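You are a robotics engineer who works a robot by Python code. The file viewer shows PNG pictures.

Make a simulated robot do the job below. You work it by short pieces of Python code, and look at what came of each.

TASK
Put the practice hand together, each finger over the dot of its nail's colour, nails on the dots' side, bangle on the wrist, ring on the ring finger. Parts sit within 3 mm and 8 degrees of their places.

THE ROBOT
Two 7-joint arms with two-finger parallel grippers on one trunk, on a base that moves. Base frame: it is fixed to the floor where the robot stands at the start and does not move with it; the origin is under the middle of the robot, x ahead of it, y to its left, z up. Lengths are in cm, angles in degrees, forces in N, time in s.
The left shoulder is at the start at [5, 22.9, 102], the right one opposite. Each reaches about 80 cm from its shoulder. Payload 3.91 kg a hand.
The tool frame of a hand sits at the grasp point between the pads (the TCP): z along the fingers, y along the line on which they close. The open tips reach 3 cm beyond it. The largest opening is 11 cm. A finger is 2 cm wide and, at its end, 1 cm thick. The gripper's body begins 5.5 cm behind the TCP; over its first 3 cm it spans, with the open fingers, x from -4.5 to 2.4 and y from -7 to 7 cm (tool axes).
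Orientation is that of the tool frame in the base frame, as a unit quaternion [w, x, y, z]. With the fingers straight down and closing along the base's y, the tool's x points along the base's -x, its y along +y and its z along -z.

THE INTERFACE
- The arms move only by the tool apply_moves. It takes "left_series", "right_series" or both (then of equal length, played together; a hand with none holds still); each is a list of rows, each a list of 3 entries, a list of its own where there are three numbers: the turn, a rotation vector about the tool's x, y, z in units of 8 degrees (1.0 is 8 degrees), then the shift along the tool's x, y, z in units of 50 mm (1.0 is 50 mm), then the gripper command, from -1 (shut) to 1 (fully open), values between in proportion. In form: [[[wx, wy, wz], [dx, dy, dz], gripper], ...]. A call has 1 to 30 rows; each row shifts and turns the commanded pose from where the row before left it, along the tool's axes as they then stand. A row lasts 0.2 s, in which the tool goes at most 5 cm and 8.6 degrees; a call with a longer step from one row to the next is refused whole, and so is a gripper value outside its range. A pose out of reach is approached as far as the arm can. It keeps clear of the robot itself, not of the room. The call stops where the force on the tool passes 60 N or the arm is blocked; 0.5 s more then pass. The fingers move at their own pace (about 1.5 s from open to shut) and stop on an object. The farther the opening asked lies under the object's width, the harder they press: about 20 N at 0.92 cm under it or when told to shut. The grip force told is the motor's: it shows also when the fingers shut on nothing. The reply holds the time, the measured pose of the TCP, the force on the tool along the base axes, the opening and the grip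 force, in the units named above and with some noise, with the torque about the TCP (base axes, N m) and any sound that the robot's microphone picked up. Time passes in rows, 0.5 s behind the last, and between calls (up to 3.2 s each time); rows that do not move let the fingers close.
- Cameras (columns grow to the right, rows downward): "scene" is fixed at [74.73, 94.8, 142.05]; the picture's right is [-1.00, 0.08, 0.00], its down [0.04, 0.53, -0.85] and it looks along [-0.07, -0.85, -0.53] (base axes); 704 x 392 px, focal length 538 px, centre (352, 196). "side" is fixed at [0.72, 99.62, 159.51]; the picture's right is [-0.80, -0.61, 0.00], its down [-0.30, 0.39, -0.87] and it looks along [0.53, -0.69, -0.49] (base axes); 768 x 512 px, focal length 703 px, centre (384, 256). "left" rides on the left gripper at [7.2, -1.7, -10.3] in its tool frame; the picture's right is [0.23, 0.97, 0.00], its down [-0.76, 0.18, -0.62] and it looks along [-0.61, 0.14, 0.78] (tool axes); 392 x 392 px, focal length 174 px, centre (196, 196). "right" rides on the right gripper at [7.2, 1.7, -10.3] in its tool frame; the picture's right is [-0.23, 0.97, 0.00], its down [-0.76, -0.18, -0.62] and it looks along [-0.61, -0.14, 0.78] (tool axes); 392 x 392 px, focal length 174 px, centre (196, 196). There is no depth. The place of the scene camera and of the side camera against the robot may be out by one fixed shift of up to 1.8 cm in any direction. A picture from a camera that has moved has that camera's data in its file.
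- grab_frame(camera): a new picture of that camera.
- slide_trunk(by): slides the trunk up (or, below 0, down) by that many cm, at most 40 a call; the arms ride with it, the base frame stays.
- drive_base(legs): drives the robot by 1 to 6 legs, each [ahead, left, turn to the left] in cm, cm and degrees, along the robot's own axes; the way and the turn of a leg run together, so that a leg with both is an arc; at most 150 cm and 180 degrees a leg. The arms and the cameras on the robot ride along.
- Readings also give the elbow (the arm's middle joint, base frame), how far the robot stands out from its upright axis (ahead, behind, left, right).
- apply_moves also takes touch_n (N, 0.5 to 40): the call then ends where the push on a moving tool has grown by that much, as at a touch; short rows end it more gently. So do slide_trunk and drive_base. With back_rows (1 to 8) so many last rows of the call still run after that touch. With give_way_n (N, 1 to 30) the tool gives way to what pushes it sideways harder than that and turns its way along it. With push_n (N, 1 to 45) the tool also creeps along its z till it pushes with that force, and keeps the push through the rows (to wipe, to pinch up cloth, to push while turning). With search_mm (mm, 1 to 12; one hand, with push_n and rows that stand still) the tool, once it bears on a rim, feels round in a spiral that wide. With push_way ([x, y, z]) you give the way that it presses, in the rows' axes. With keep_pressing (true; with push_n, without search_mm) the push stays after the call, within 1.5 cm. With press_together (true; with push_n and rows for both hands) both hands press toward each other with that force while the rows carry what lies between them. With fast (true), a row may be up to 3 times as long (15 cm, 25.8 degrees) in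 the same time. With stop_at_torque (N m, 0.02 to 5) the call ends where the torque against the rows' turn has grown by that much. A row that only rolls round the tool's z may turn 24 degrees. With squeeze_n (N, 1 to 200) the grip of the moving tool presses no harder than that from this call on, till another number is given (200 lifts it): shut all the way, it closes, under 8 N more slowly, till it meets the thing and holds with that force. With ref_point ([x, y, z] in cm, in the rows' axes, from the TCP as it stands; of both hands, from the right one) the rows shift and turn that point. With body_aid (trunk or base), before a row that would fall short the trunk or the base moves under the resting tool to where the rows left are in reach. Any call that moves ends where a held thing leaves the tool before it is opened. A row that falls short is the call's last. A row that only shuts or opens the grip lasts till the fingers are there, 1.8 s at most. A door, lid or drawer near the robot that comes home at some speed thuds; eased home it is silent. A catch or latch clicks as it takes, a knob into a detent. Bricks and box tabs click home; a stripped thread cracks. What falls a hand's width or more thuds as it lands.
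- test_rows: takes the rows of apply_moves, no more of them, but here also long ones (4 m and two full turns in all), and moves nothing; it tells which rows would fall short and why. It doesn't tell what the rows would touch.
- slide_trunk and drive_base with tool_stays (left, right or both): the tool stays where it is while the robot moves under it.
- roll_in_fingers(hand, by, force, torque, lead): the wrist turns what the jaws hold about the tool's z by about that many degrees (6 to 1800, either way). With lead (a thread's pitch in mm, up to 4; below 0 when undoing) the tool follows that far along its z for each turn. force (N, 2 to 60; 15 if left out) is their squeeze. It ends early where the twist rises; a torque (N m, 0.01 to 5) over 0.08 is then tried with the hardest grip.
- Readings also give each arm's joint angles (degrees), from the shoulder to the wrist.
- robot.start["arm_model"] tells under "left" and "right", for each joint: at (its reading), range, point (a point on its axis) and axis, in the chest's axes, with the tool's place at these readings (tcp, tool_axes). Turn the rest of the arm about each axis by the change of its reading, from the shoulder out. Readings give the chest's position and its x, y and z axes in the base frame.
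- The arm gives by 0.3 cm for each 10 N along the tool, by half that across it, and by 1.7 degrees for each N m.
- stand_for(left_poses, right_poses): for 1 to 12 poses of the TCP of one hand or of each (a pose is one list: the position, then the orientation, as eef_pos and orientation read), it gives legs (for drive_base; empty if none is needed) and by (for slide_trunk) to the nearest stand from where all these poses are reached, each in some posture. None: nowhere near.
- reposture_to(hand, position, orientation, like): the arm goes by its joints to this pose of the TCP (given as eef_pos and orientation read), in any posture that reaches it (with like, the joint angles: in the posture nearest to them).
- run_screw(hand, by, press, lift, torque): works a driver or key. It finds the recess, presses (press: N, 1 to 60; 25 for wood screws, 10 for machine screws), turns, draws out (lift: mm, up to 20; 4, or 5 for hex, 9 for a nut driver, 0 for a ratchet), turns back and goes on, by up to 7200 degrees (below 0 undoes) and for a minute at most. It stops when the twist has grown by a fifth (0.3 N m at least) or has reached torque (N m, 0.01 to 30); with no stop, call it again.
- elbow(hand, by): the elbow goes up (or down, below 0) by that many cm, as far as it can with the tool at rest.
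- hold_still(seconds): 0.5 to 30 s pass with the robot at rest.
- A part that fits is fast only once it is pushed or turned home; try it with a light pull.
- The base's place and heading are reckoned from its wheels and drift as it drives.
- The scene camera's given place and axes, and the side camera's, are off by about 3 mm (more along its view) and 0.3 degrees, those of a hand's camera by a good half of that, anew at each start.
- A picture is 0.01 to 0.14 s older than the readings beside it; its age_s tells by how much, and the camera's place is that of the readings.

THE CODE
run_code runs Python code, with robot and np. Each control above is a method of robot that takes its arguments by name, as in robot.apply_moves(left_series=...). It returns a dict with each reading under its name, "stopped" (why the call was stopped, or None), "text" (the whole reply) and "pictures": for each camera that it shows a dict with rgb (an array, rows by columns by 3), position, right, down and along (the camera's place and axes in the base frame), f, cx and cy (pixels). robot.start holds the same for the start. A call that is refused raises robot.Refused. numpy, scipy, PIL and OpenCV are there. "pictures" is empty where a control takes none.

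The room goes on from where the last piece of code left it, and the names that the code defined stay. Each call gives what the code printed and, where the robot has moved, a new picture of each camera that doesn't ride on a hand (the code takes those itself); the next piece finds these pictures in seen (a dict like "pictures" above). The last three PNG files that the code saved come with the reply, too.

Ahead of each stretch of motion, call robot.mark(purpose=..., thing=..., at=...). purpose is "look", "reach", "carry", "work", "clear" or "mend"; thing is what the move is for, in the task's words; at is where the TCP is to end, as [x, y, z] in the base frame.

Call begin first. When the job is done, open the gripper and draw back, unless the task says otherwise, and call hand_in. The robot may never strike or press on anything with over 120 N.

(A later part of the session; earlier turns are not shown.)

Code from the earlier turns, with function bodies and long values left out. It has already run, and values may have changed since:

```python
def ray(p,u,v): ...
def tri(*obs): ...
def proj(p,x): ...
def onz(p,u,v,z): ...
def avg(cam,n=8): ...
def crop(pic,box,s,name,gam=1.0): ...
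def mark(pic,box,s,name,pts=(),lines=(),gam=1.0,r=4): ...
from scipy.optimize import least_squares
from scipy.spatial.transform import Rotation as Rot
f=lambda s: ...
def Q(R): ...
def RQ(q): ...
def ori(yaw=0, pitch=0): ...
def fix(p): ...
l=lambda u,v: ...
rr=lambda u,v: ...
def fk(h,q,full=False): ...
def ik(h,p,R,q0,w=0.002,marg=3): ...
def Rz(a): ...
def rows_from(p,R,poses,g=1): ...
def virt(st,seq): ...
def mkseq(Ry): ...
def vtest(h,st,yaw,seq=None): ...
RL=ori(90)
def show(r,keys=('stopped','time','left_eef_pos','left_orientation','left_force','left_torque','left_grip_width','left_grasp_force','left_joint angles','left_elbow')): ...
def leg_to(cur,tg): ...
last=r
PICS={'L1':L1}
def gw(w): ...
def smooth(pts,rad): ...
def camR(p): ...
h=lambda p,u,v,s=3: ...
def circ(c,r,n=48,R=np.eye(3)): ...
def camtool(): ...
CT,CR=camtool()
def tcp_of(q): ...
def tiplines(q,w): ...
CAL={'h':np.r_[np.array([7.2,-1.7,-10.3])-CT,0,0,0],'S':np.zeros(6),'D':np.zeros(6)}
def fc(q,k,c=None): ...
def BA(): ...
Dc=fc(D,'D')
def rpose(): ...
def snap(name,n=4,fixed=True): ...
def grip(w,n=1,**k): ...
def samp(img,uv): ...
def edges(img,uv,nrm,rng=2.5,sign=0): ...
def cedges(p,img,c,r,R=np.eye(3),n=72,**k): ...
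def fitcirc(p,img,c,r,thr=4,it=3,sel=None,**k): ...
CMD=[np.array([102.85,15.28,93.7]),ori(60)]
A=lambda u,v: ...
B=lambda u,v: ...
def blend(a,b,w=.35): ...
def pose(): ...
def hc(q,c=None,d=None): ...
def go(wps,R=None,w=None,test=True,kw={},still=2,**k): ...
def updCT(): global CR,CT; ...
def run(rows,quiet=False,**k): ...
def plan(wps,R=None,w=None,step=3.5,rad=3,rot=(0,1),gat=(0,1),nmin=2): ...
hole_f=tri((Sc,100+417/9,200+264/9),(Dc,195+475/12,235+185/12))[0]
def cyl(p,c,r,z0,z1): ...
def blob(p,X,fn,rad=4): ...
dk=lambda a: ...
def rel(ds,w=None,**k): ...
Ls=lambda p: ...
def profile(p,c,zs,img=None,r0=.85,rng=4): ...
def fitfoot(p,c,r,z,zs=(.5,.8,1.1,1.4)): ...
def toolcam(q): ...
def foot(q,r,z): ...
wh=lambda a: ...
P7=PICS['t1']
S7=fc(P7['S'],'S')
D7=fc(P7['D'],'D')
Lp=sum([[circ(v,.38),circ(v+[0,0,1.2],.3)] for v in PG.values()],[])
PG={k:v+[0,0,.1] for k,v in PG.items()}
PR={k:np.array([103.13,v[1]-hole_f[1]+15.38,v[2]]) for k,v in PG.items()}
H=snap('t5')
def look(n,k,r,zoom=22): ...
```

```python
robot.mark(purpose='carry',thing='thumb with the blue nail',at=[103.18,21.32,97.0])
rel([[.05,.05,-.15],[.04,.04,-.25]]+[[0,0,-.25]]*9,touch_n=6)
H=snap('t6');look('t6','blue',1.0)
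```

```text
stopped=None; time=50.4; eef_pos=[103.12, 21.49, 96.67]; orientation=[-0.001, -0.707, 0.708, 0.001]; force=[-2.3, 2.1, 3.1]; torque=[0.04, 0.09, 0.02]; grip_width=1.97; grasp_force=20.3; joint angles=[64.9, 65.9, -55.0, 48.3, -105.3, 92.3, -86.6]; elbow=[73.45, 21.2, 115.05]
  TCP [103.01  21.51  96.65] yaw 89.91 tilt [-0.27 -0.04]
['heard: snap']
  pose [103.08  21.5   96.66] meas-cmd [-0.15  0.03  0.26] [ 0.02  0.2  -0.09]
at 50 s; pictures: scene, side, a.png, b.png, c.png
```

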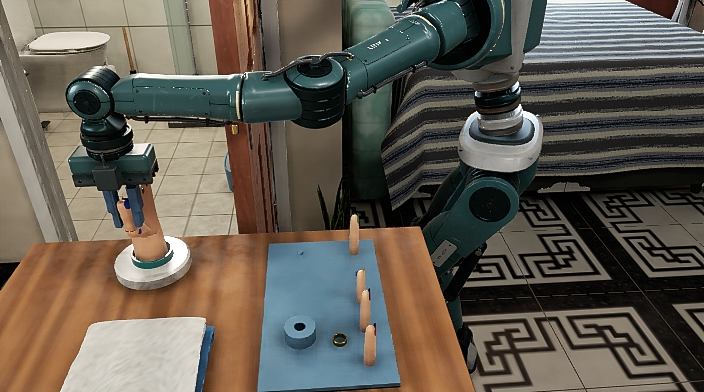

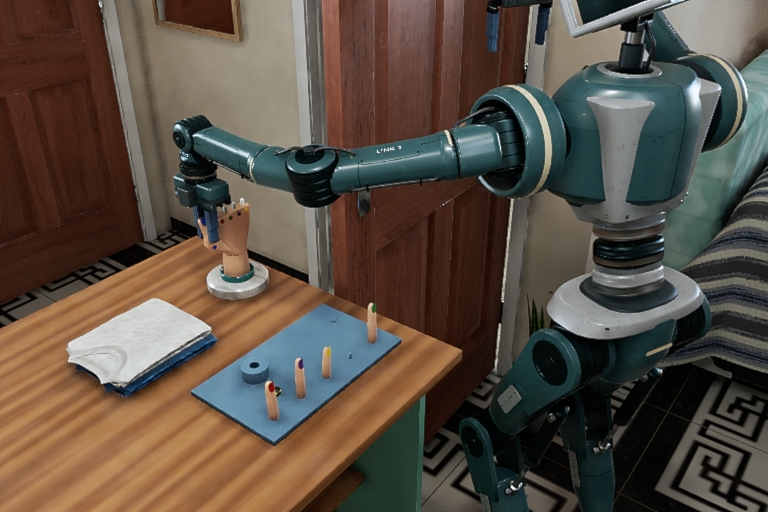

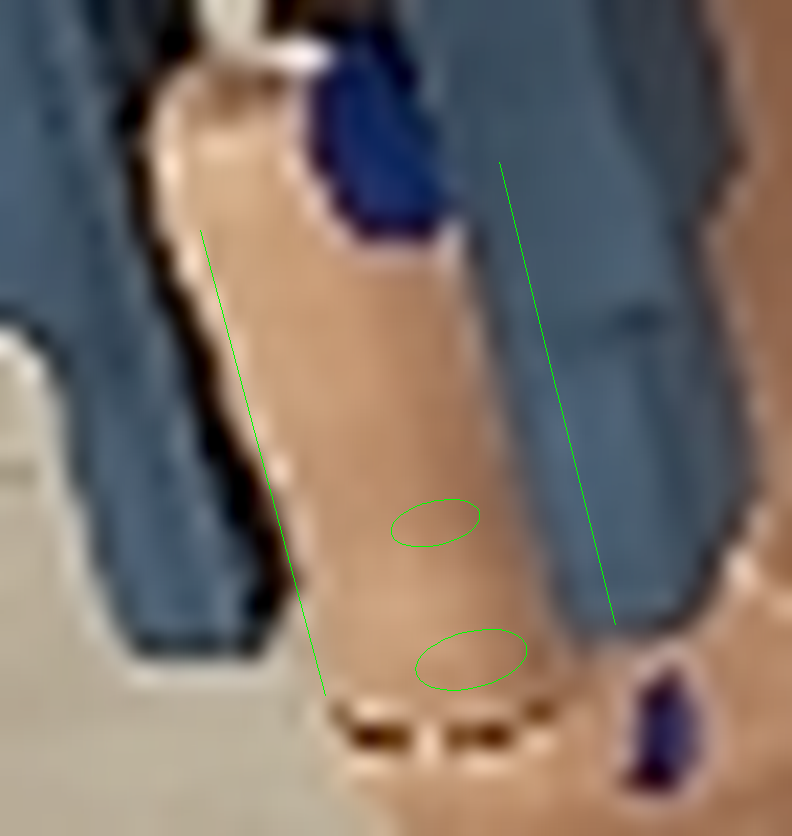

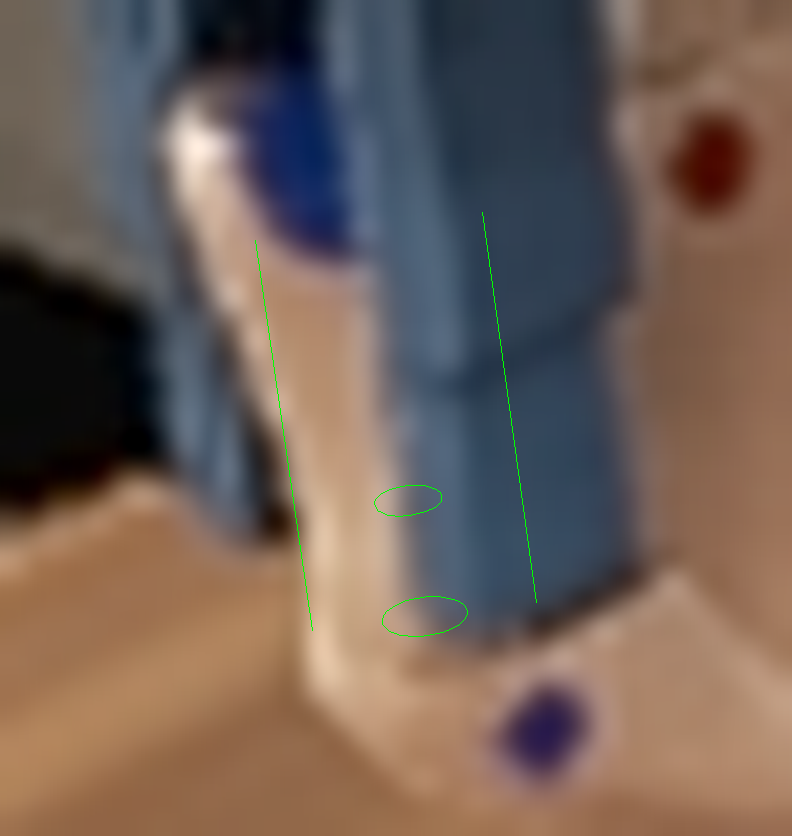

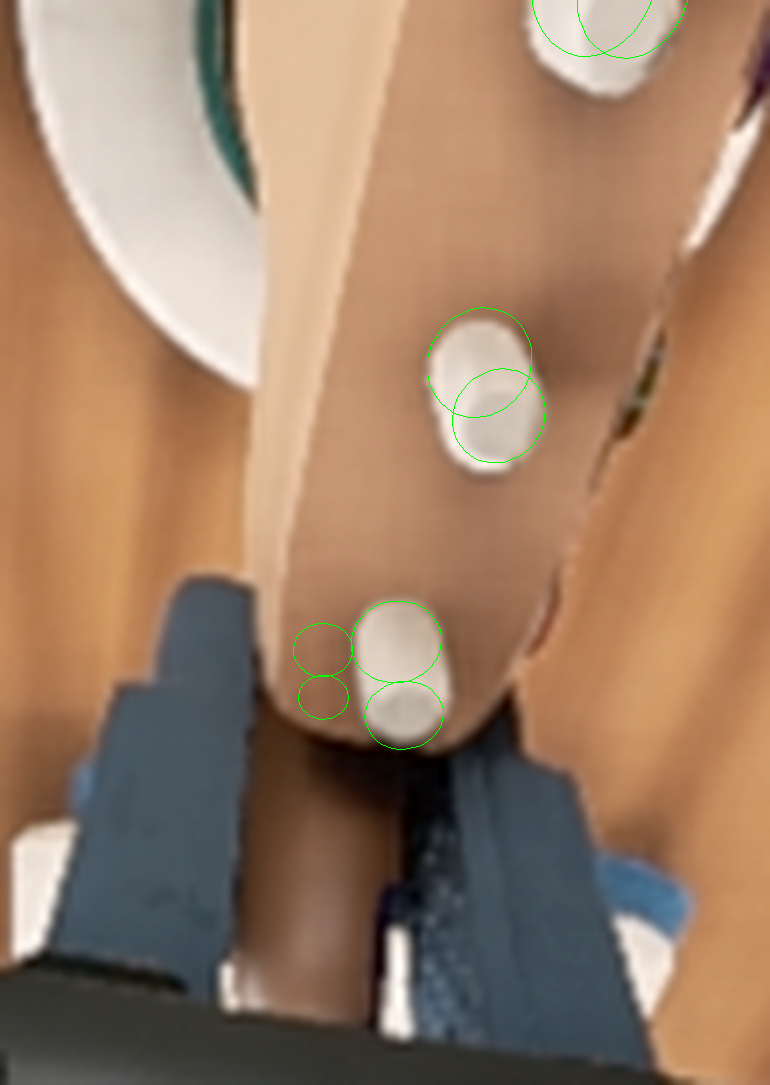

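```python
def pull(thing,extra=.13):
    robot.mark(purpose='work',thing=thing,at=(pose()[0]+[0,0,.1]).tolist())
    d=max(last['left_force'][2],0)*.035+extra
    rel([[0,0,d/2],[0,0,d/2],[0,0,0],[0,0,0]],quiet=True);print('pull',last['left_mean force']);return last['left_mean force'][2]
pull('thumb with the blue nail')
def pegc(H,uv,rad):
    # centroid of the thresholded whitish region
    import cv2
    I=cv2.resize(H['rgbf'].astype(np.float32),None,fx=4,fy=4,interpolation=cv2.INTER_CUBIC);a=I[...,2]/(I[...,0]+1)
    u,v=np.array(uv)*4;yy,xx=np.mgrid[:a.shape[0],:a.shape[1]];d=np.hypot(xx+.5-u,yy+.5-v)
    thr=(np.median(a[d<8])+np.median(a[(d>rad*4)&(d<rad*4+6)]))/2
    n,lab=cv2.connectedComponents(((a>thr)&(d<rad*4)).astype(np.uint8));m=lab==lab[int(v),int(u)]
    return H,(xx[m].mean()+.5)/4,(yy[m].mean()+.5)/4
obsP={}
for n,ks,rad in[('p6',['yellow','purple','green'],12),('p7',['yellow','purple','green'],9),('t5',['purple','green','red'],13),('t6',['purple','green','red'],15)]:
    H=hc(PICS[n]);obsP[n]={k:pegc(H,proj(H,PR[k]+[0,0,.3]),rad) for k in ks}
    for z in(98.45,98.1): print(n,z,[onz(*o,z)[:2] for o in obsP[n].values()])
```

```text
pose [103.08  21.49  96.65] meas-cmd [-0.15  0.03  0.01] [-0.    0.25 -0.11]
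pull [-1.9, 3.0, 0.86]
p6 98.45 [array([103.15,  11.85]), array([103.1 ,  14.04]), array([103.12,  16.41])]
p6 98.1 [array([103.09,  11.98]), array([103.04,  14.24]), array([103.07,  16.68])]
p7 98.45 [array([103.2 ,  11.85]), array([103.18,  14.14]), array([103.16,  16.44])]
p7 98.1 [array([103.16,  11.93]), array([103.15,  14.26]), array([103.12,  16.62])]
t5 98.45 [array([103.15,  14.22]), array([103.14,  16.46]), array([103.13,  18.69])]
t5 98.1 [array([103.1 ,  14.23]), array([103.08,  16.54]), array([103.08,  18.83])]
t6 98.45 [array([103.14,  14.36]), array([103.14,  16.59]), array([103.14,  18.78])]
t6 98.1 [array([103.07,  14.36]), array([103.07,  16.68]), array([103.07,  18.96])]
at 51 s; pictures: scene, side
```

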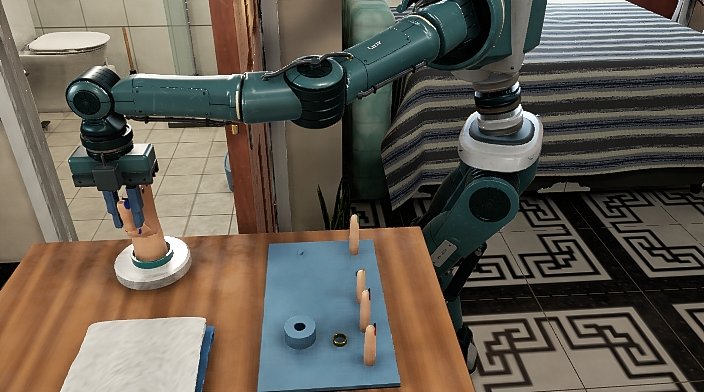

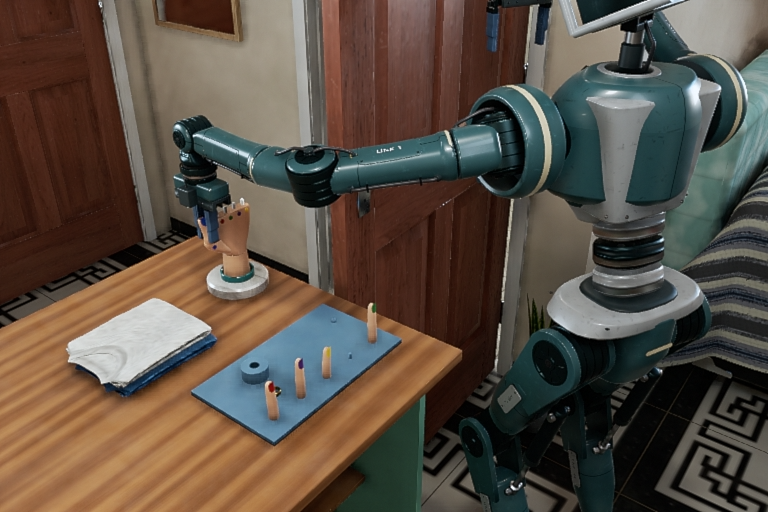

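```python
f=pull('thumb with the blue nail',.13);print(last['left_eef_pos'])
assert f<-1.5
PR={k:np.array([103.11,15.40+dy,z]) for k,dy,z in[('yellow',-3.45,97.6),('purple',-1.15,97.6),('green',1.15,97.6),('red',3.45,97.6),('blue',6.1,92.8)]}
robot.mark(purpose='clear',thing='thumb with the blue nail',at=[103.1,21.5,104])
grip(3.6)
CMD[0]=pose()[0];t=CMD[0].copy()
FB={k:np.array([66.68,28.06+6.5*i]) for k,i in zip(['green','blue','yellow','purple','red'],range(-2,3))}
robot.mark(purpose='reach',thing='finger with the red nail',at=[66.68,41.1,93.5])
go([[t[0],t[1]+.3,107],[66.68,41.1,98.5],[66.68,41.1,93.5]],RL,rad=[4,4],step=4.5)
H=snap('r1');mark(H,(120,40,280,230),6,'a.png',lines=[circ([*v,80.8],.85) for v in FB.values()])
crop(H['D'],(185,170,285,305),8,'c.png',.8)
```

```text
pose [103.08  21.47  96.67] meas-cmd [-0.15  0.   -0.14] [ 0.    0.22 -0.1 ]
pull [0.22, 2.58, -2.98]
[103.12, 21.47, 96.67]
stopped=None; time=53.0; eef_pos=[103.3, 21.23, 96.77]; orientation=[-0.002, -0.706, 0.708, 0.001]; force=[-0.2, 0.3, 0.7]; torque=[-0.03, -0.02, 0.01]; grip_width=3.67; grasp_force=0.1; joint angles=[65.0, 66.1, -54.9, 49.0, -105.3, 92.6, -86.0]; elbow=[73.28, 21.29, 115.2]
  TCP [103.1   21.19  96.74] yaw 89.97 tilt [-0.23 -0.09]
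  pose [103.23  21.21  96.76] meas-cmd [-0.01 -0.25 -0.05] [-0.05  0.22 -0.1 ]
stopped=None; time=56.5; eef_pos=[66.57, 41.18, 93.58]; orientation=[-0.002, -0.706, 0.708, 0.001]; force=[0.1, 0.6, -0.5]; torque=[0.0, -0.01, 0.01]; grip_width=3.67; grasp_force=0.1; joint angles=[68.6, 133.9, -103.2, 96.6, -76.9, 60.6, -108.2]; elbow=[42.02, 31.16, 126.91]
  TCP [66.61 41.24 93.6 ] yaw 89.96 tilt [-0.28  0.02]
  pose [66.58 41.2  93.59] meas-cmd [-0.1   0.1   0.09] [-0.03  0.26 -0.1 ]
at 57 s; pictures: scene, side, a.png, c.png
```

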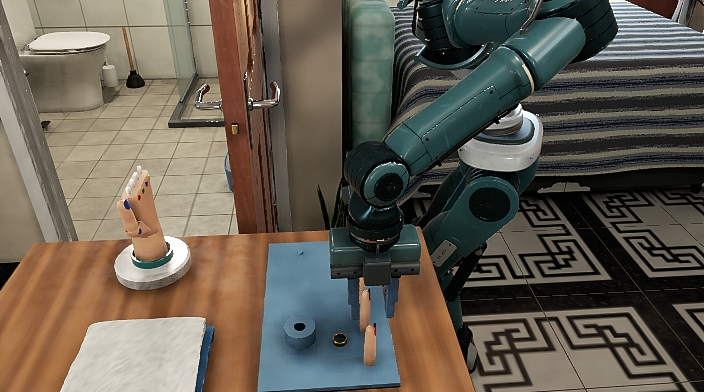

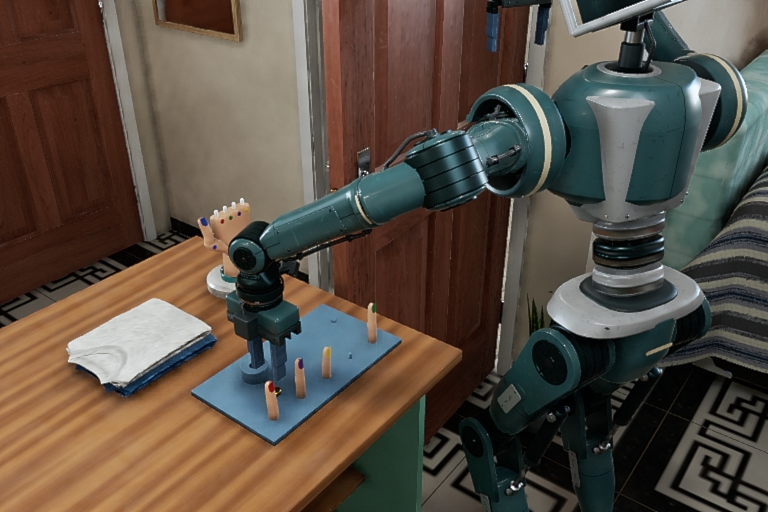

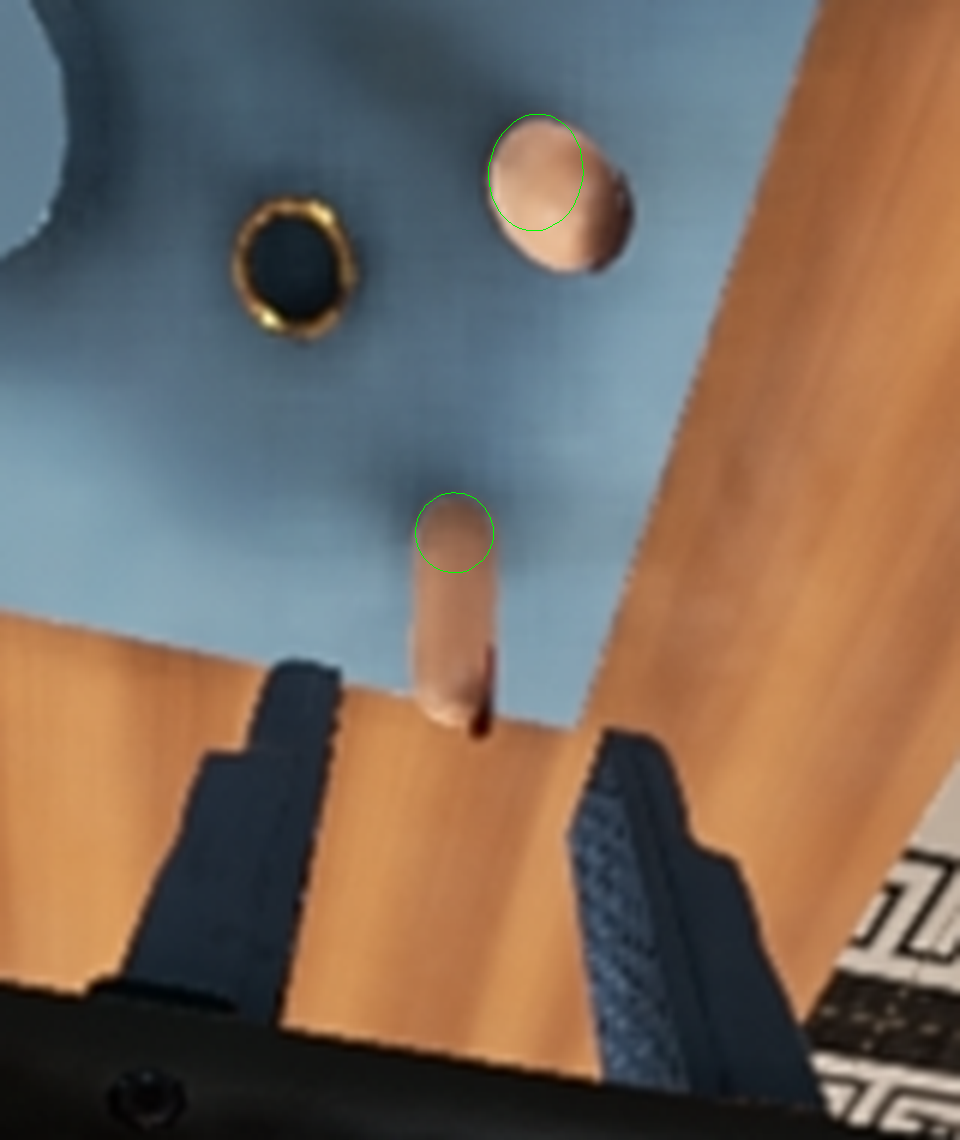

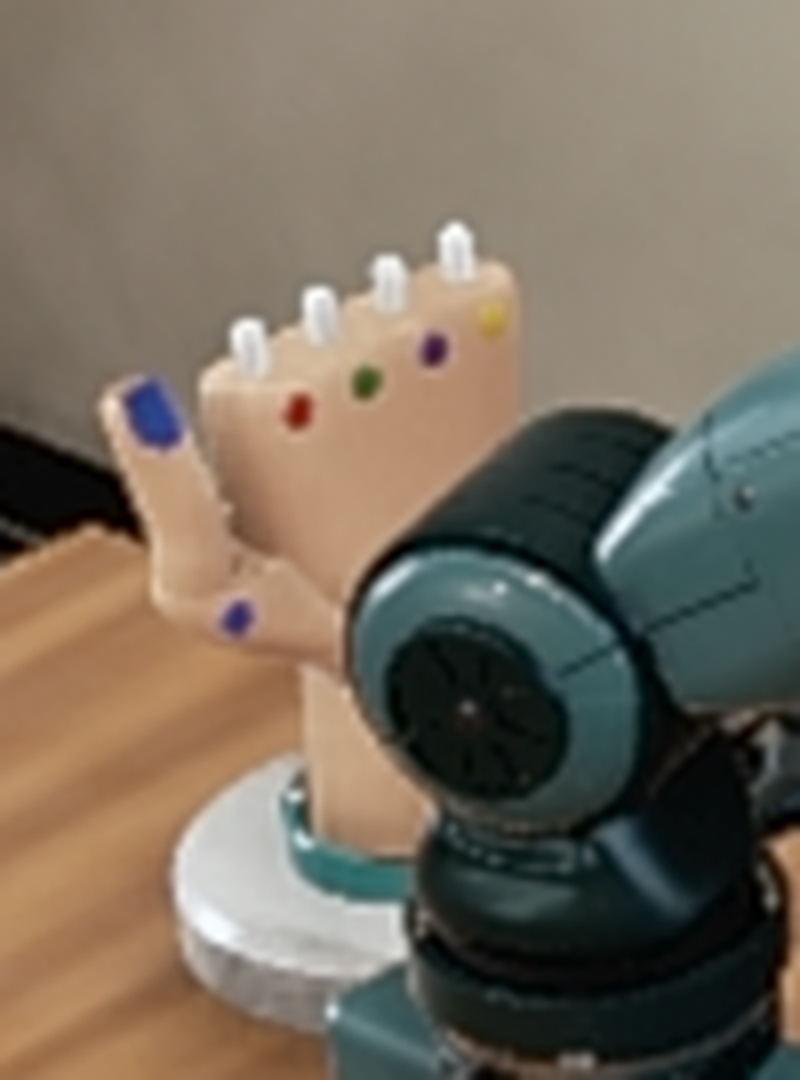

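```python
CMD[1]=Rot.from_rotvec([0,.14,-.06],degrees=True).as_matrix()@CMD[1]
def descend(k,thing,z,n,r):
    v=FB[k];robot.mark(purpose='reach',thing=thing,at=[v[0]+.03,v[1],z])
    go([[v[0]+.03,v[1],91],[v[0]+.03,v[1],z]],RL,step=2.2,rad=1.5)
    H=snap(n+'2');t=H['T'][0];f=foot(PICS[n+'2'],r-.03,80.95-t[2]);print('foot',f);return f[0]
def take(k,thing,n,r):
    grip(0,squeeze_n=30);H=snap(n+'3');t=H['T'][0];dz=t[2]-80.85
    assert abs(last['left_grip_width']-2*r)<.3
    robot.mark(purpose='carry',thing=thing,at=(t+[0,0,3]).tolist())
    rel([[0,0,.3],[0,0,.5],[0,0,.7],[0,0,.9],[0,0,.6]])
    H=snap(n+'4');f=foot(PICS[n+'4'],r-.03,-dz+.1);print('foot in hand',foot(PICS[n+'3'],r-.03,-dz+.1),f,dz)
    crop(H,(150,90,250,225),6,'a.png',.8)
    return f[0],dz
th='finger with the red nail'
o=descend('red',th,85.0,'r',.85)
if abs(o[0]+.05)<.13 and abs(o[1])<.3: off,dz=take('red',th,'r',.85)
else: crop(hc(PICS['r2']),(150,90,250,225),6,'a.png',.8)
```

```text
stopped=None; time=58.2; eef_pos=[66.92, 40.99, 85.13]; orientation=[-0.002, -0.706, 0.708, 0.001]; force=[-0.8, -0.4, 0.4]; torque=[0.02, 0.04, 0.02]; grip_width=3.67; grasp_force=0.0; joint angles=[76.0, 126.2, -119.1, 90.6, -79.8, 50.1, -107.1]; elbow=[45.2, 32.19, 122.93]
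  TCP [66.73 41.07 85.16] yaw 90.07 tilt [-0.19  0.04]
  pose [66.85 41.02 85.14] meas-cmd [ 0.14 -0.04  0.14] [-0.02  0.22 -0.05]
foot (array([-0.19, -0.12]), 0.010079169021285306, 30)
at 58 s; pictures: scene, side, a.png
```

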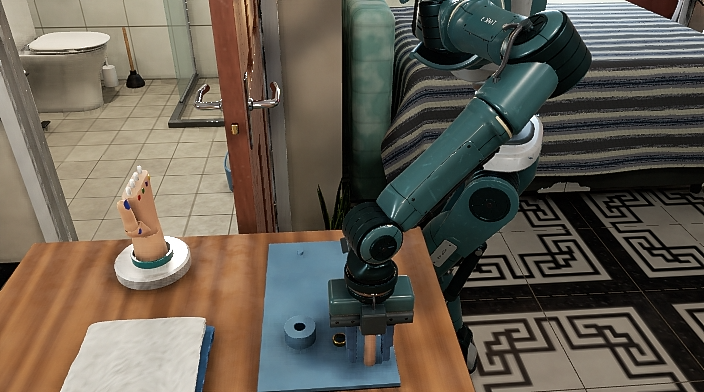

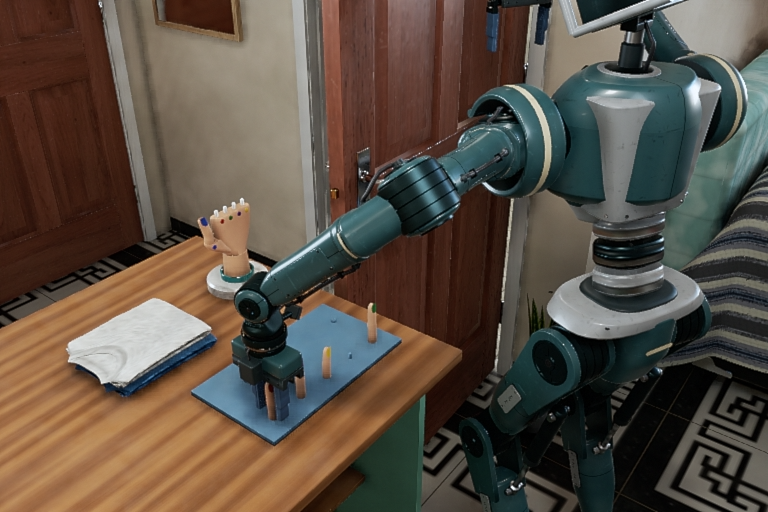

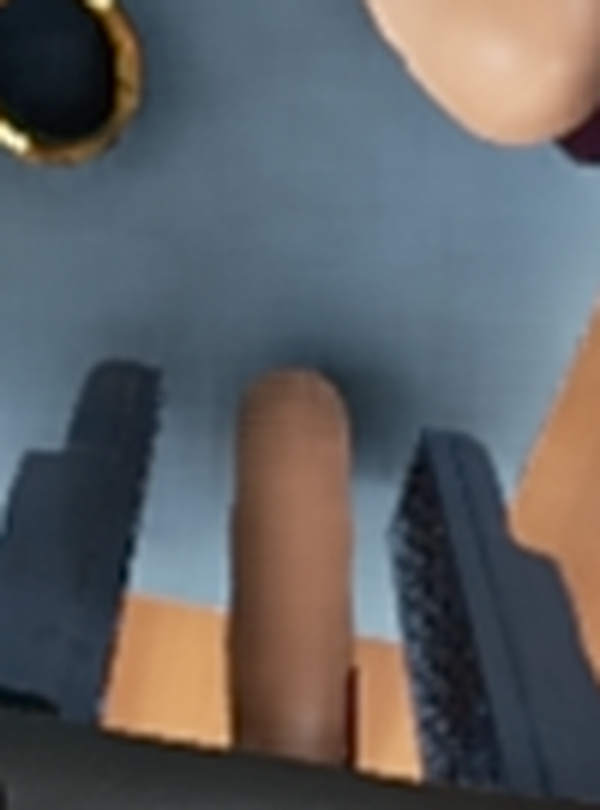

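```python
def take(k,thing,n,r,dx=0):
    rows=[[[0,0,0],[0,0,0],-1.0]]
    if abs(dx)>.06: rows=[[[0,0,0],(CMD[1].T@np.array([dx,0,0])/5).tolist(),gw(2*r+1.0)]]+rows
    run(rows,squeeze_n=30);H=snap(n+'3');t=H['T'][0];dz=t[2]-80.85
    assert abs(last['left_grip_width']-2*r)<.3
    robot.mark(purpose='carry',thing=thing,at=(t+[0,0,3]).tolist())
    rel([[0,0,.3],[0,0,.5],[0,0,.7],[0,0,.9],[0,0,.6]])
    H=snap(n+'4');f=foot(PICS[n+'4'],r-.03,-dz+.1);print('foot in hand',foot(PICS[n+'3'],r-.03,-dz+.1),f,dz)
    return f[0],dz
def carry(k,thing,n,r,off,dz,via=None):
    v=PR[k]+[-off[0],-off[1],dz+2.0];t=CMD[0]
    robot.mark(purpose='carry',thing=thing,at=v.tolist())
    wp=via or [[t[0]+5,t[1]-1,97],[v[0]-2,v[1],v[2]+3.5]]
    go(wp+[v+[0,0,1.6],v],RL,rad=[6]*(len(wp)-1)+[3,1],step=4.0)
    H=snap(n+'5');look(n+'5',k,r)
off,dz=take('red',th,'r',.85,o[0]+.06)
carry('red',th,'r',.85,off,dz)
```

```text
stopped=None; time=59.3; eef_pos=[66.7, 41.21, 85.11]; orientation=[0.001, -0.707, 0.707, 0.0]; force=[-0.1, -0.1, -0.3]; torque=[0.0, -0.01, -0.03]; grip_width=1.66; grasp_force=20.1; joint angles=[76.1, 126.5, -119.2, 90.5, -79.7, 49.8, -107.6]; elbow=[45.16, 32.12, 123.15]
  TCP [66.64 41.21 85.24] yaw 89.96 tilt [0.03 0.03]
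  pose [66.68 41.21 85.16] meas-cmd [0.04 0.17 0.1 ] [ 0.06 -0.11 -0.01]
stopped=None; time=60.7; eef_pos=[66.76, 41.22, 88.07]; orientation=[0.001, -0.707, 0.707, 0.0]; force=[0.1, -1.2, 0.4]; torque=[0.01, 0.0, 0.0]; grip_width=1.66; grasp_force=19.3; joint angles=[73.0, 129.1, -113.3, 92.7, -78.8, 53.4, -108.0]; elbow=[44.08, 31.79, 124.93]
  TCP [66.63 41.4  88.13] yaw 90.09 tilt [0.03 0.06]
  pose [66.71 41.28 88.09] meas-cmd [ 0.06  0.17 -0.01] [ 0.06 -0.08  0.06]
foot in hand (array([-0.07, -0.15]), 0.017730386605559312, 30) (array([-0.04, -0.13]), 0.018955478114294766, 30) 4.307249967548188
stopped=None; time=64.1; eef_pos=[103.14, 18.93, 103.76]; orientation=[0.001, -0.707, 0.707, 0.0]; force=[0.2, -0.5, -0.5]; torque=[0.05, -0.02, 0.0]; grip_width=1.66; grasp_force=20.1; joint angles=[73.6, 66.1, -55.2, 53.8, -107.3, 101.7, -81.8]; elbow=[73.52, 21.17, 117.42]
  TCP [103.08  18.86 103.82] yaw 90.02 tilt [ 0.17 -0.03]
  pose [103.12  18.91 103.78] meas-cmd [-0.03 -0.08 -0.13] [ 0.02 -0.13  0.01]
at 64 s; pictures: scene, side, a.png, b.png, c.png
```

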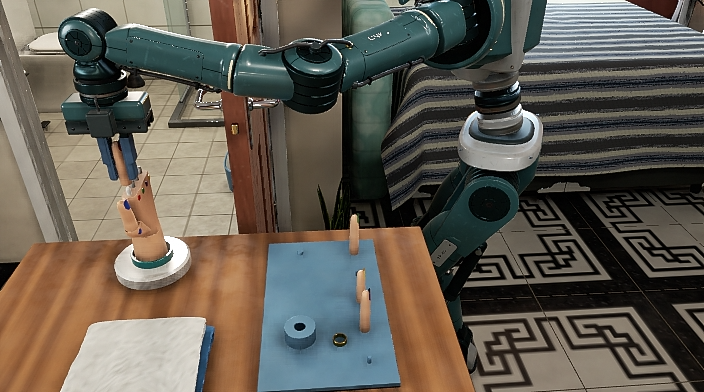

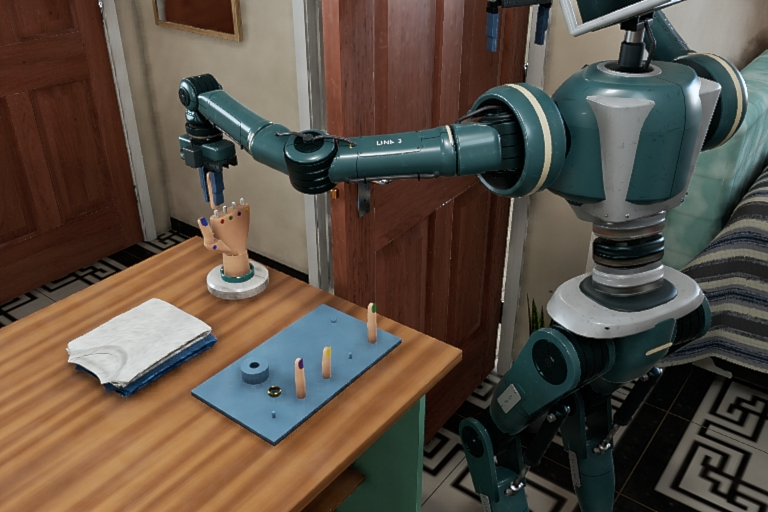

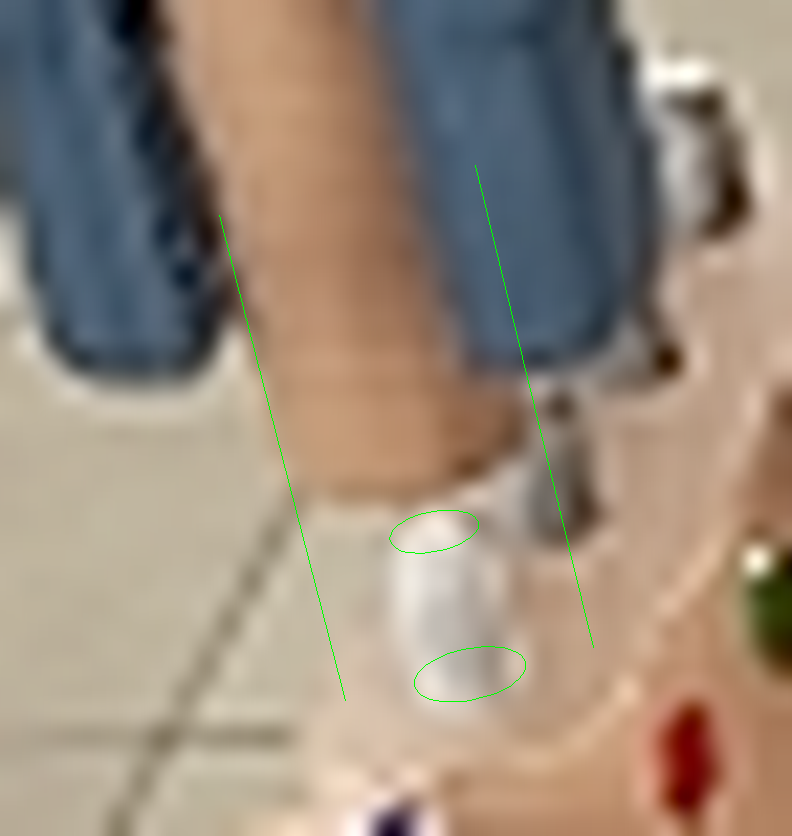

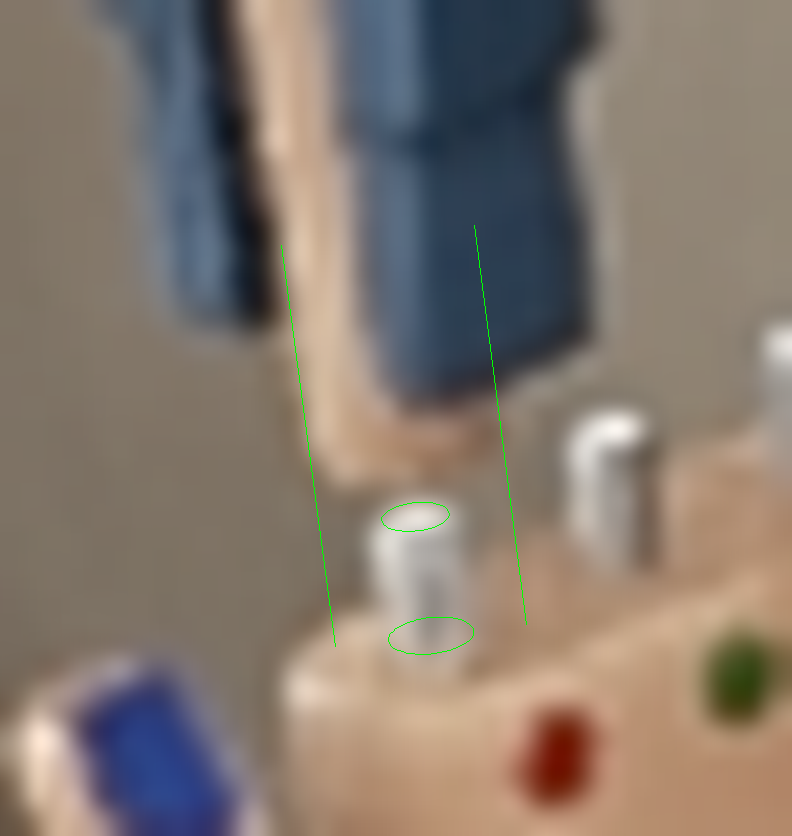

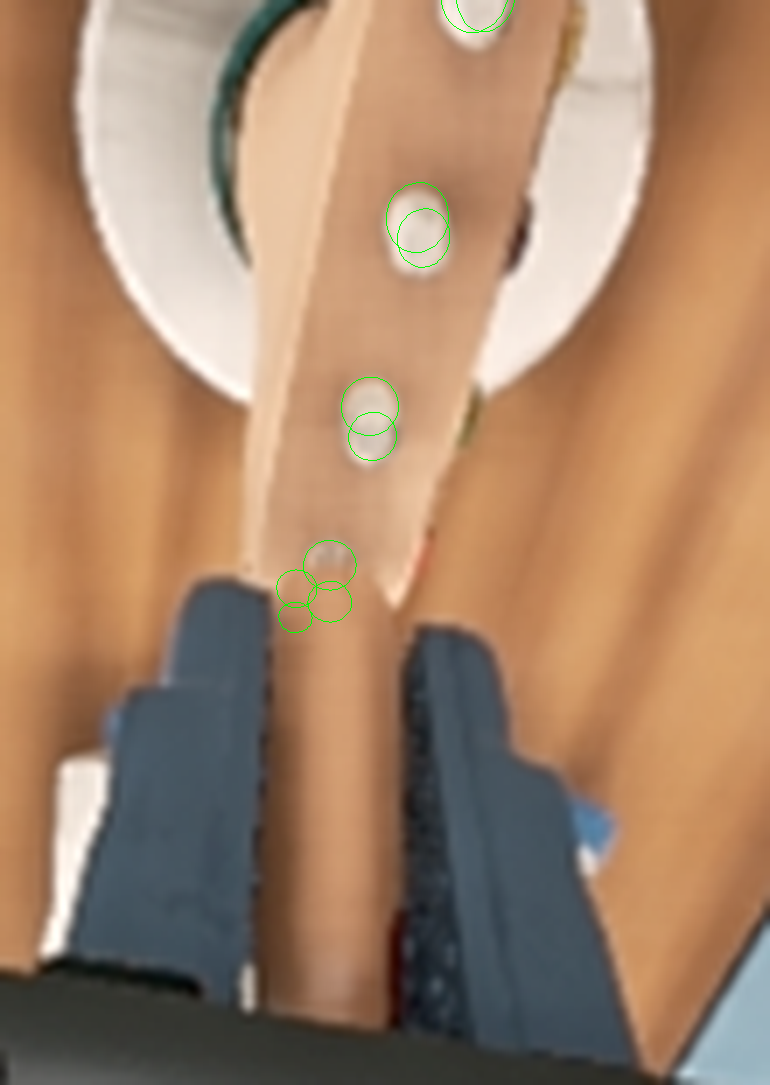

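```python
def seat(k,thing,n,r,d,dz):
    t=pose()[0];zs=PR[k][2]+dz;robot.mark(purpose='carry',thing=thing,at=[t[0]+d[0],t[1]+d[1],zs])
    tot=t[2]-zs+.35;m=int(np.ceil((tot-.4)/.25))
    rel([[d[0]*.55,d[1]*.55,-.15],[d[0]*.45,d[1]*.45,-.25]]+[[0,0,-(tot-.4)/m]]*m,touch_n=7)
    H=snap(n+'6');look(n+'6',k,r);return 'snap' in last['text']
def pull(thing,extra=.2):
    robot.mark(purpose='work',thing=thing,at=(pose()[0]+[0,0,.1]).tolist())
    d=max(last['left_force'][2],0)*.05+extra
    rel([[0,0,d/2],[0,0,d/2],[0,0,0],[0,0,0]],quiet=True);print('pull',last['left_mean force'],last['left_force']);return last['left_mean force'][2]
if seat('red',th,'r',.85,(0.0,.09),dz): f=pull(th)
```

```text
stopped=stopped in row 7 (left hand): the force on the tool changed by as much as was asked; the commanded pose now lies on the row's line, as far along as the tool got; time=66.1; eef_pos=[103.06, 19.1, 103.19]; orientation=[-0.003, 0.707, -0.707, 0.003]; force=[-1.0, 0.5, -0.1]; torque=[0.01, 0.05, 0.0]; grip_width=1.66; grasp_force=19.9; joint angles=[72.2, 67.0, -55.1, 54.5, -106.5, 100.2, -81.7]; elbow=[73.13, 21.55, 116.8]
  TCP [103.05  19.31 103.02] yaw 90.13 tilt [ 0.45 -0.16]
["stopped in row 7 (left hand): the force on the tool changed by as much as was asked; the commanded pose now lies on the row's line, as far along as the tool got"]
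  pose [103.06  19.17 103.13] meas-cmd [-0.08  0.13  1.5 ] [-0.09 -0.44  0.07]
at 66 s; pictures: scene, side, a.png, b.png, c.png
```

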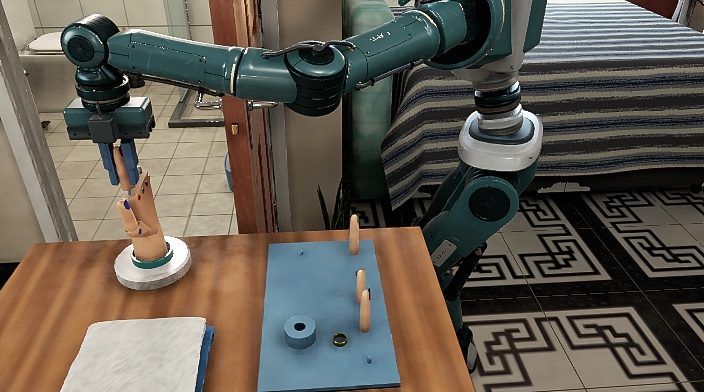

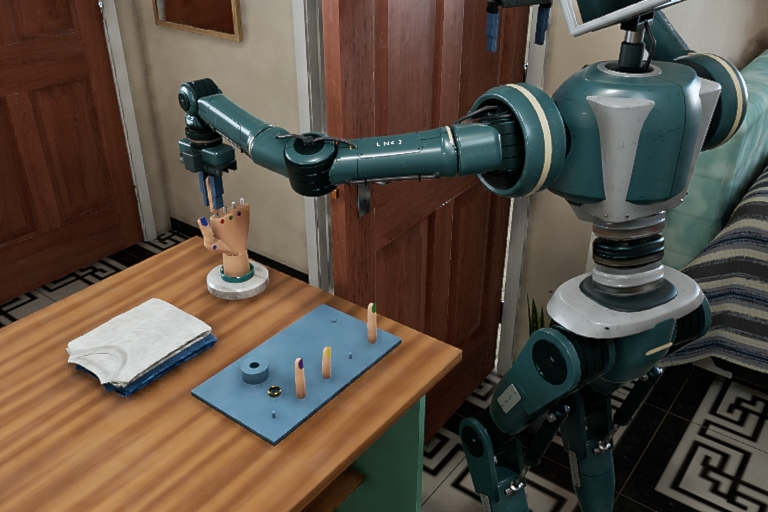

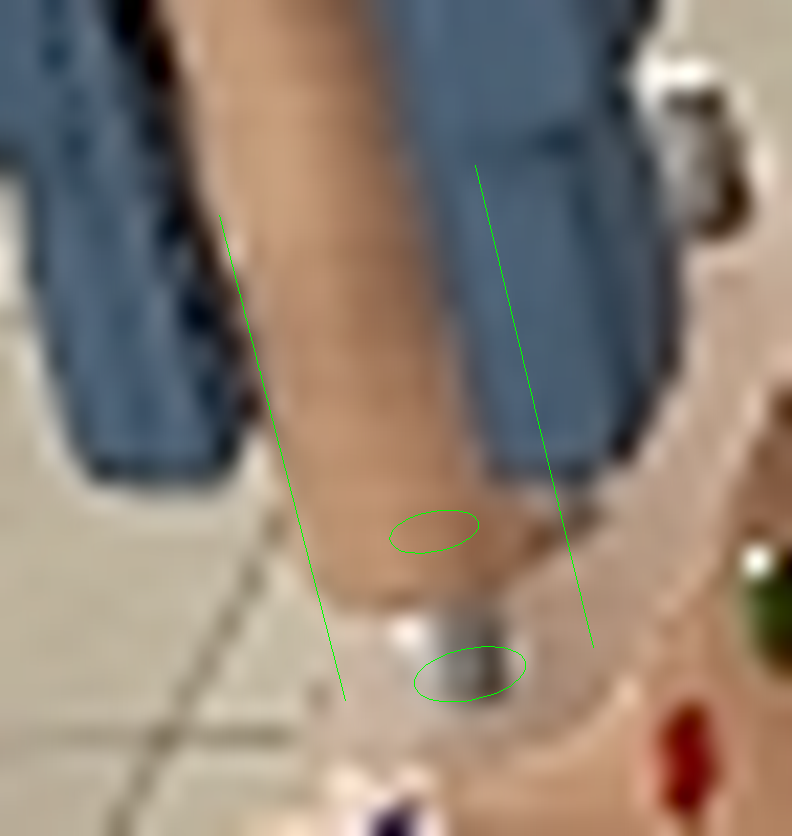

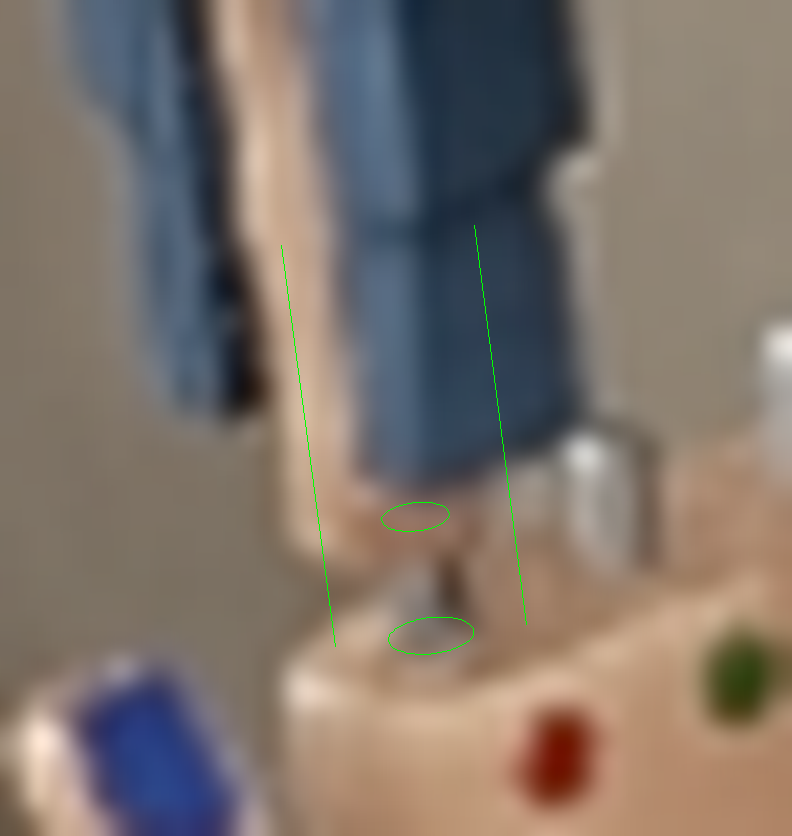

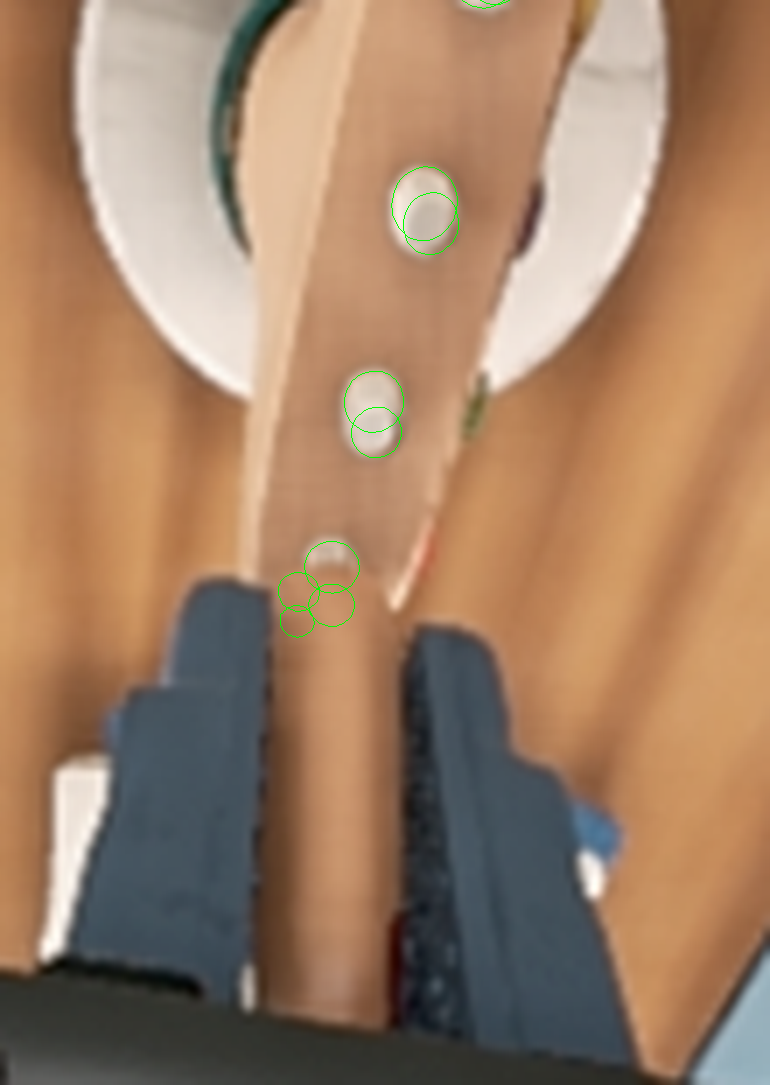

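```python
robot.mark(purpose='mend',thing=th,at=[103.15,18.92,103.2])
rel([[.04,-.1,.1],[.05,-.15,0],[0,0,0]])
H=snap('r7');look('r7','red',.85)
def pegoff(n,k,ks,rad=10):
    H=hc(PICS[n]);t,R=H['T'];d=[onz(*pegc(H,proj(H,PR[j]+[0,0,.6]),rad),98.2)[:2]-PR[j][:2] for j in ks]
    ft=t+R@RL.T@np.r_[off,-dz];e=PR[k][:2]+np.array(d)-ft[:2];print('need',e,'foot z',ft[2]-PR[k][2]);return e.mean(0)
for n in('r5','r6','r7'): pegoff(n,'red',['purple','green'])
```

```text
stopped=None; time=66.7; eef_pos=[103.14, 19.02, 103.11]; orientation=[-0.001, -0.707, 0.707, 0.0]; force=[0.0, 0.2, 1.1]; torque=[-0.02, -0.02, -0.01]; grip_width=1.66; grasp_force=19.9; joint angles=[72.7, 66.3, -55.2, 53.6, -106.9, 100.7, -81.9]; elbow=[73.7, 21.32, 116.94]
  TCP [103.09  19.08 103.05] yaw 90.02 tilt [ 0.01 -0.09]
  pose [103.12  19.04 103.09] meas-cmd [-0.02  0.12 -0.14] [-0.09  0.07  0.01]
need [[0.04 0.15]
 [0.02 0.11]] foot z 1.87466084986049
need [[ 0.13 -0.19]
 [ 0.12 -0.22]] foot z 1.222499799533594
need [[ 0.03  0.03]
 [ 0.   -0.01]] foot z 1.1823021095445228
at 67 s; pictures: scene, side, a.png, b.png, c.png
```

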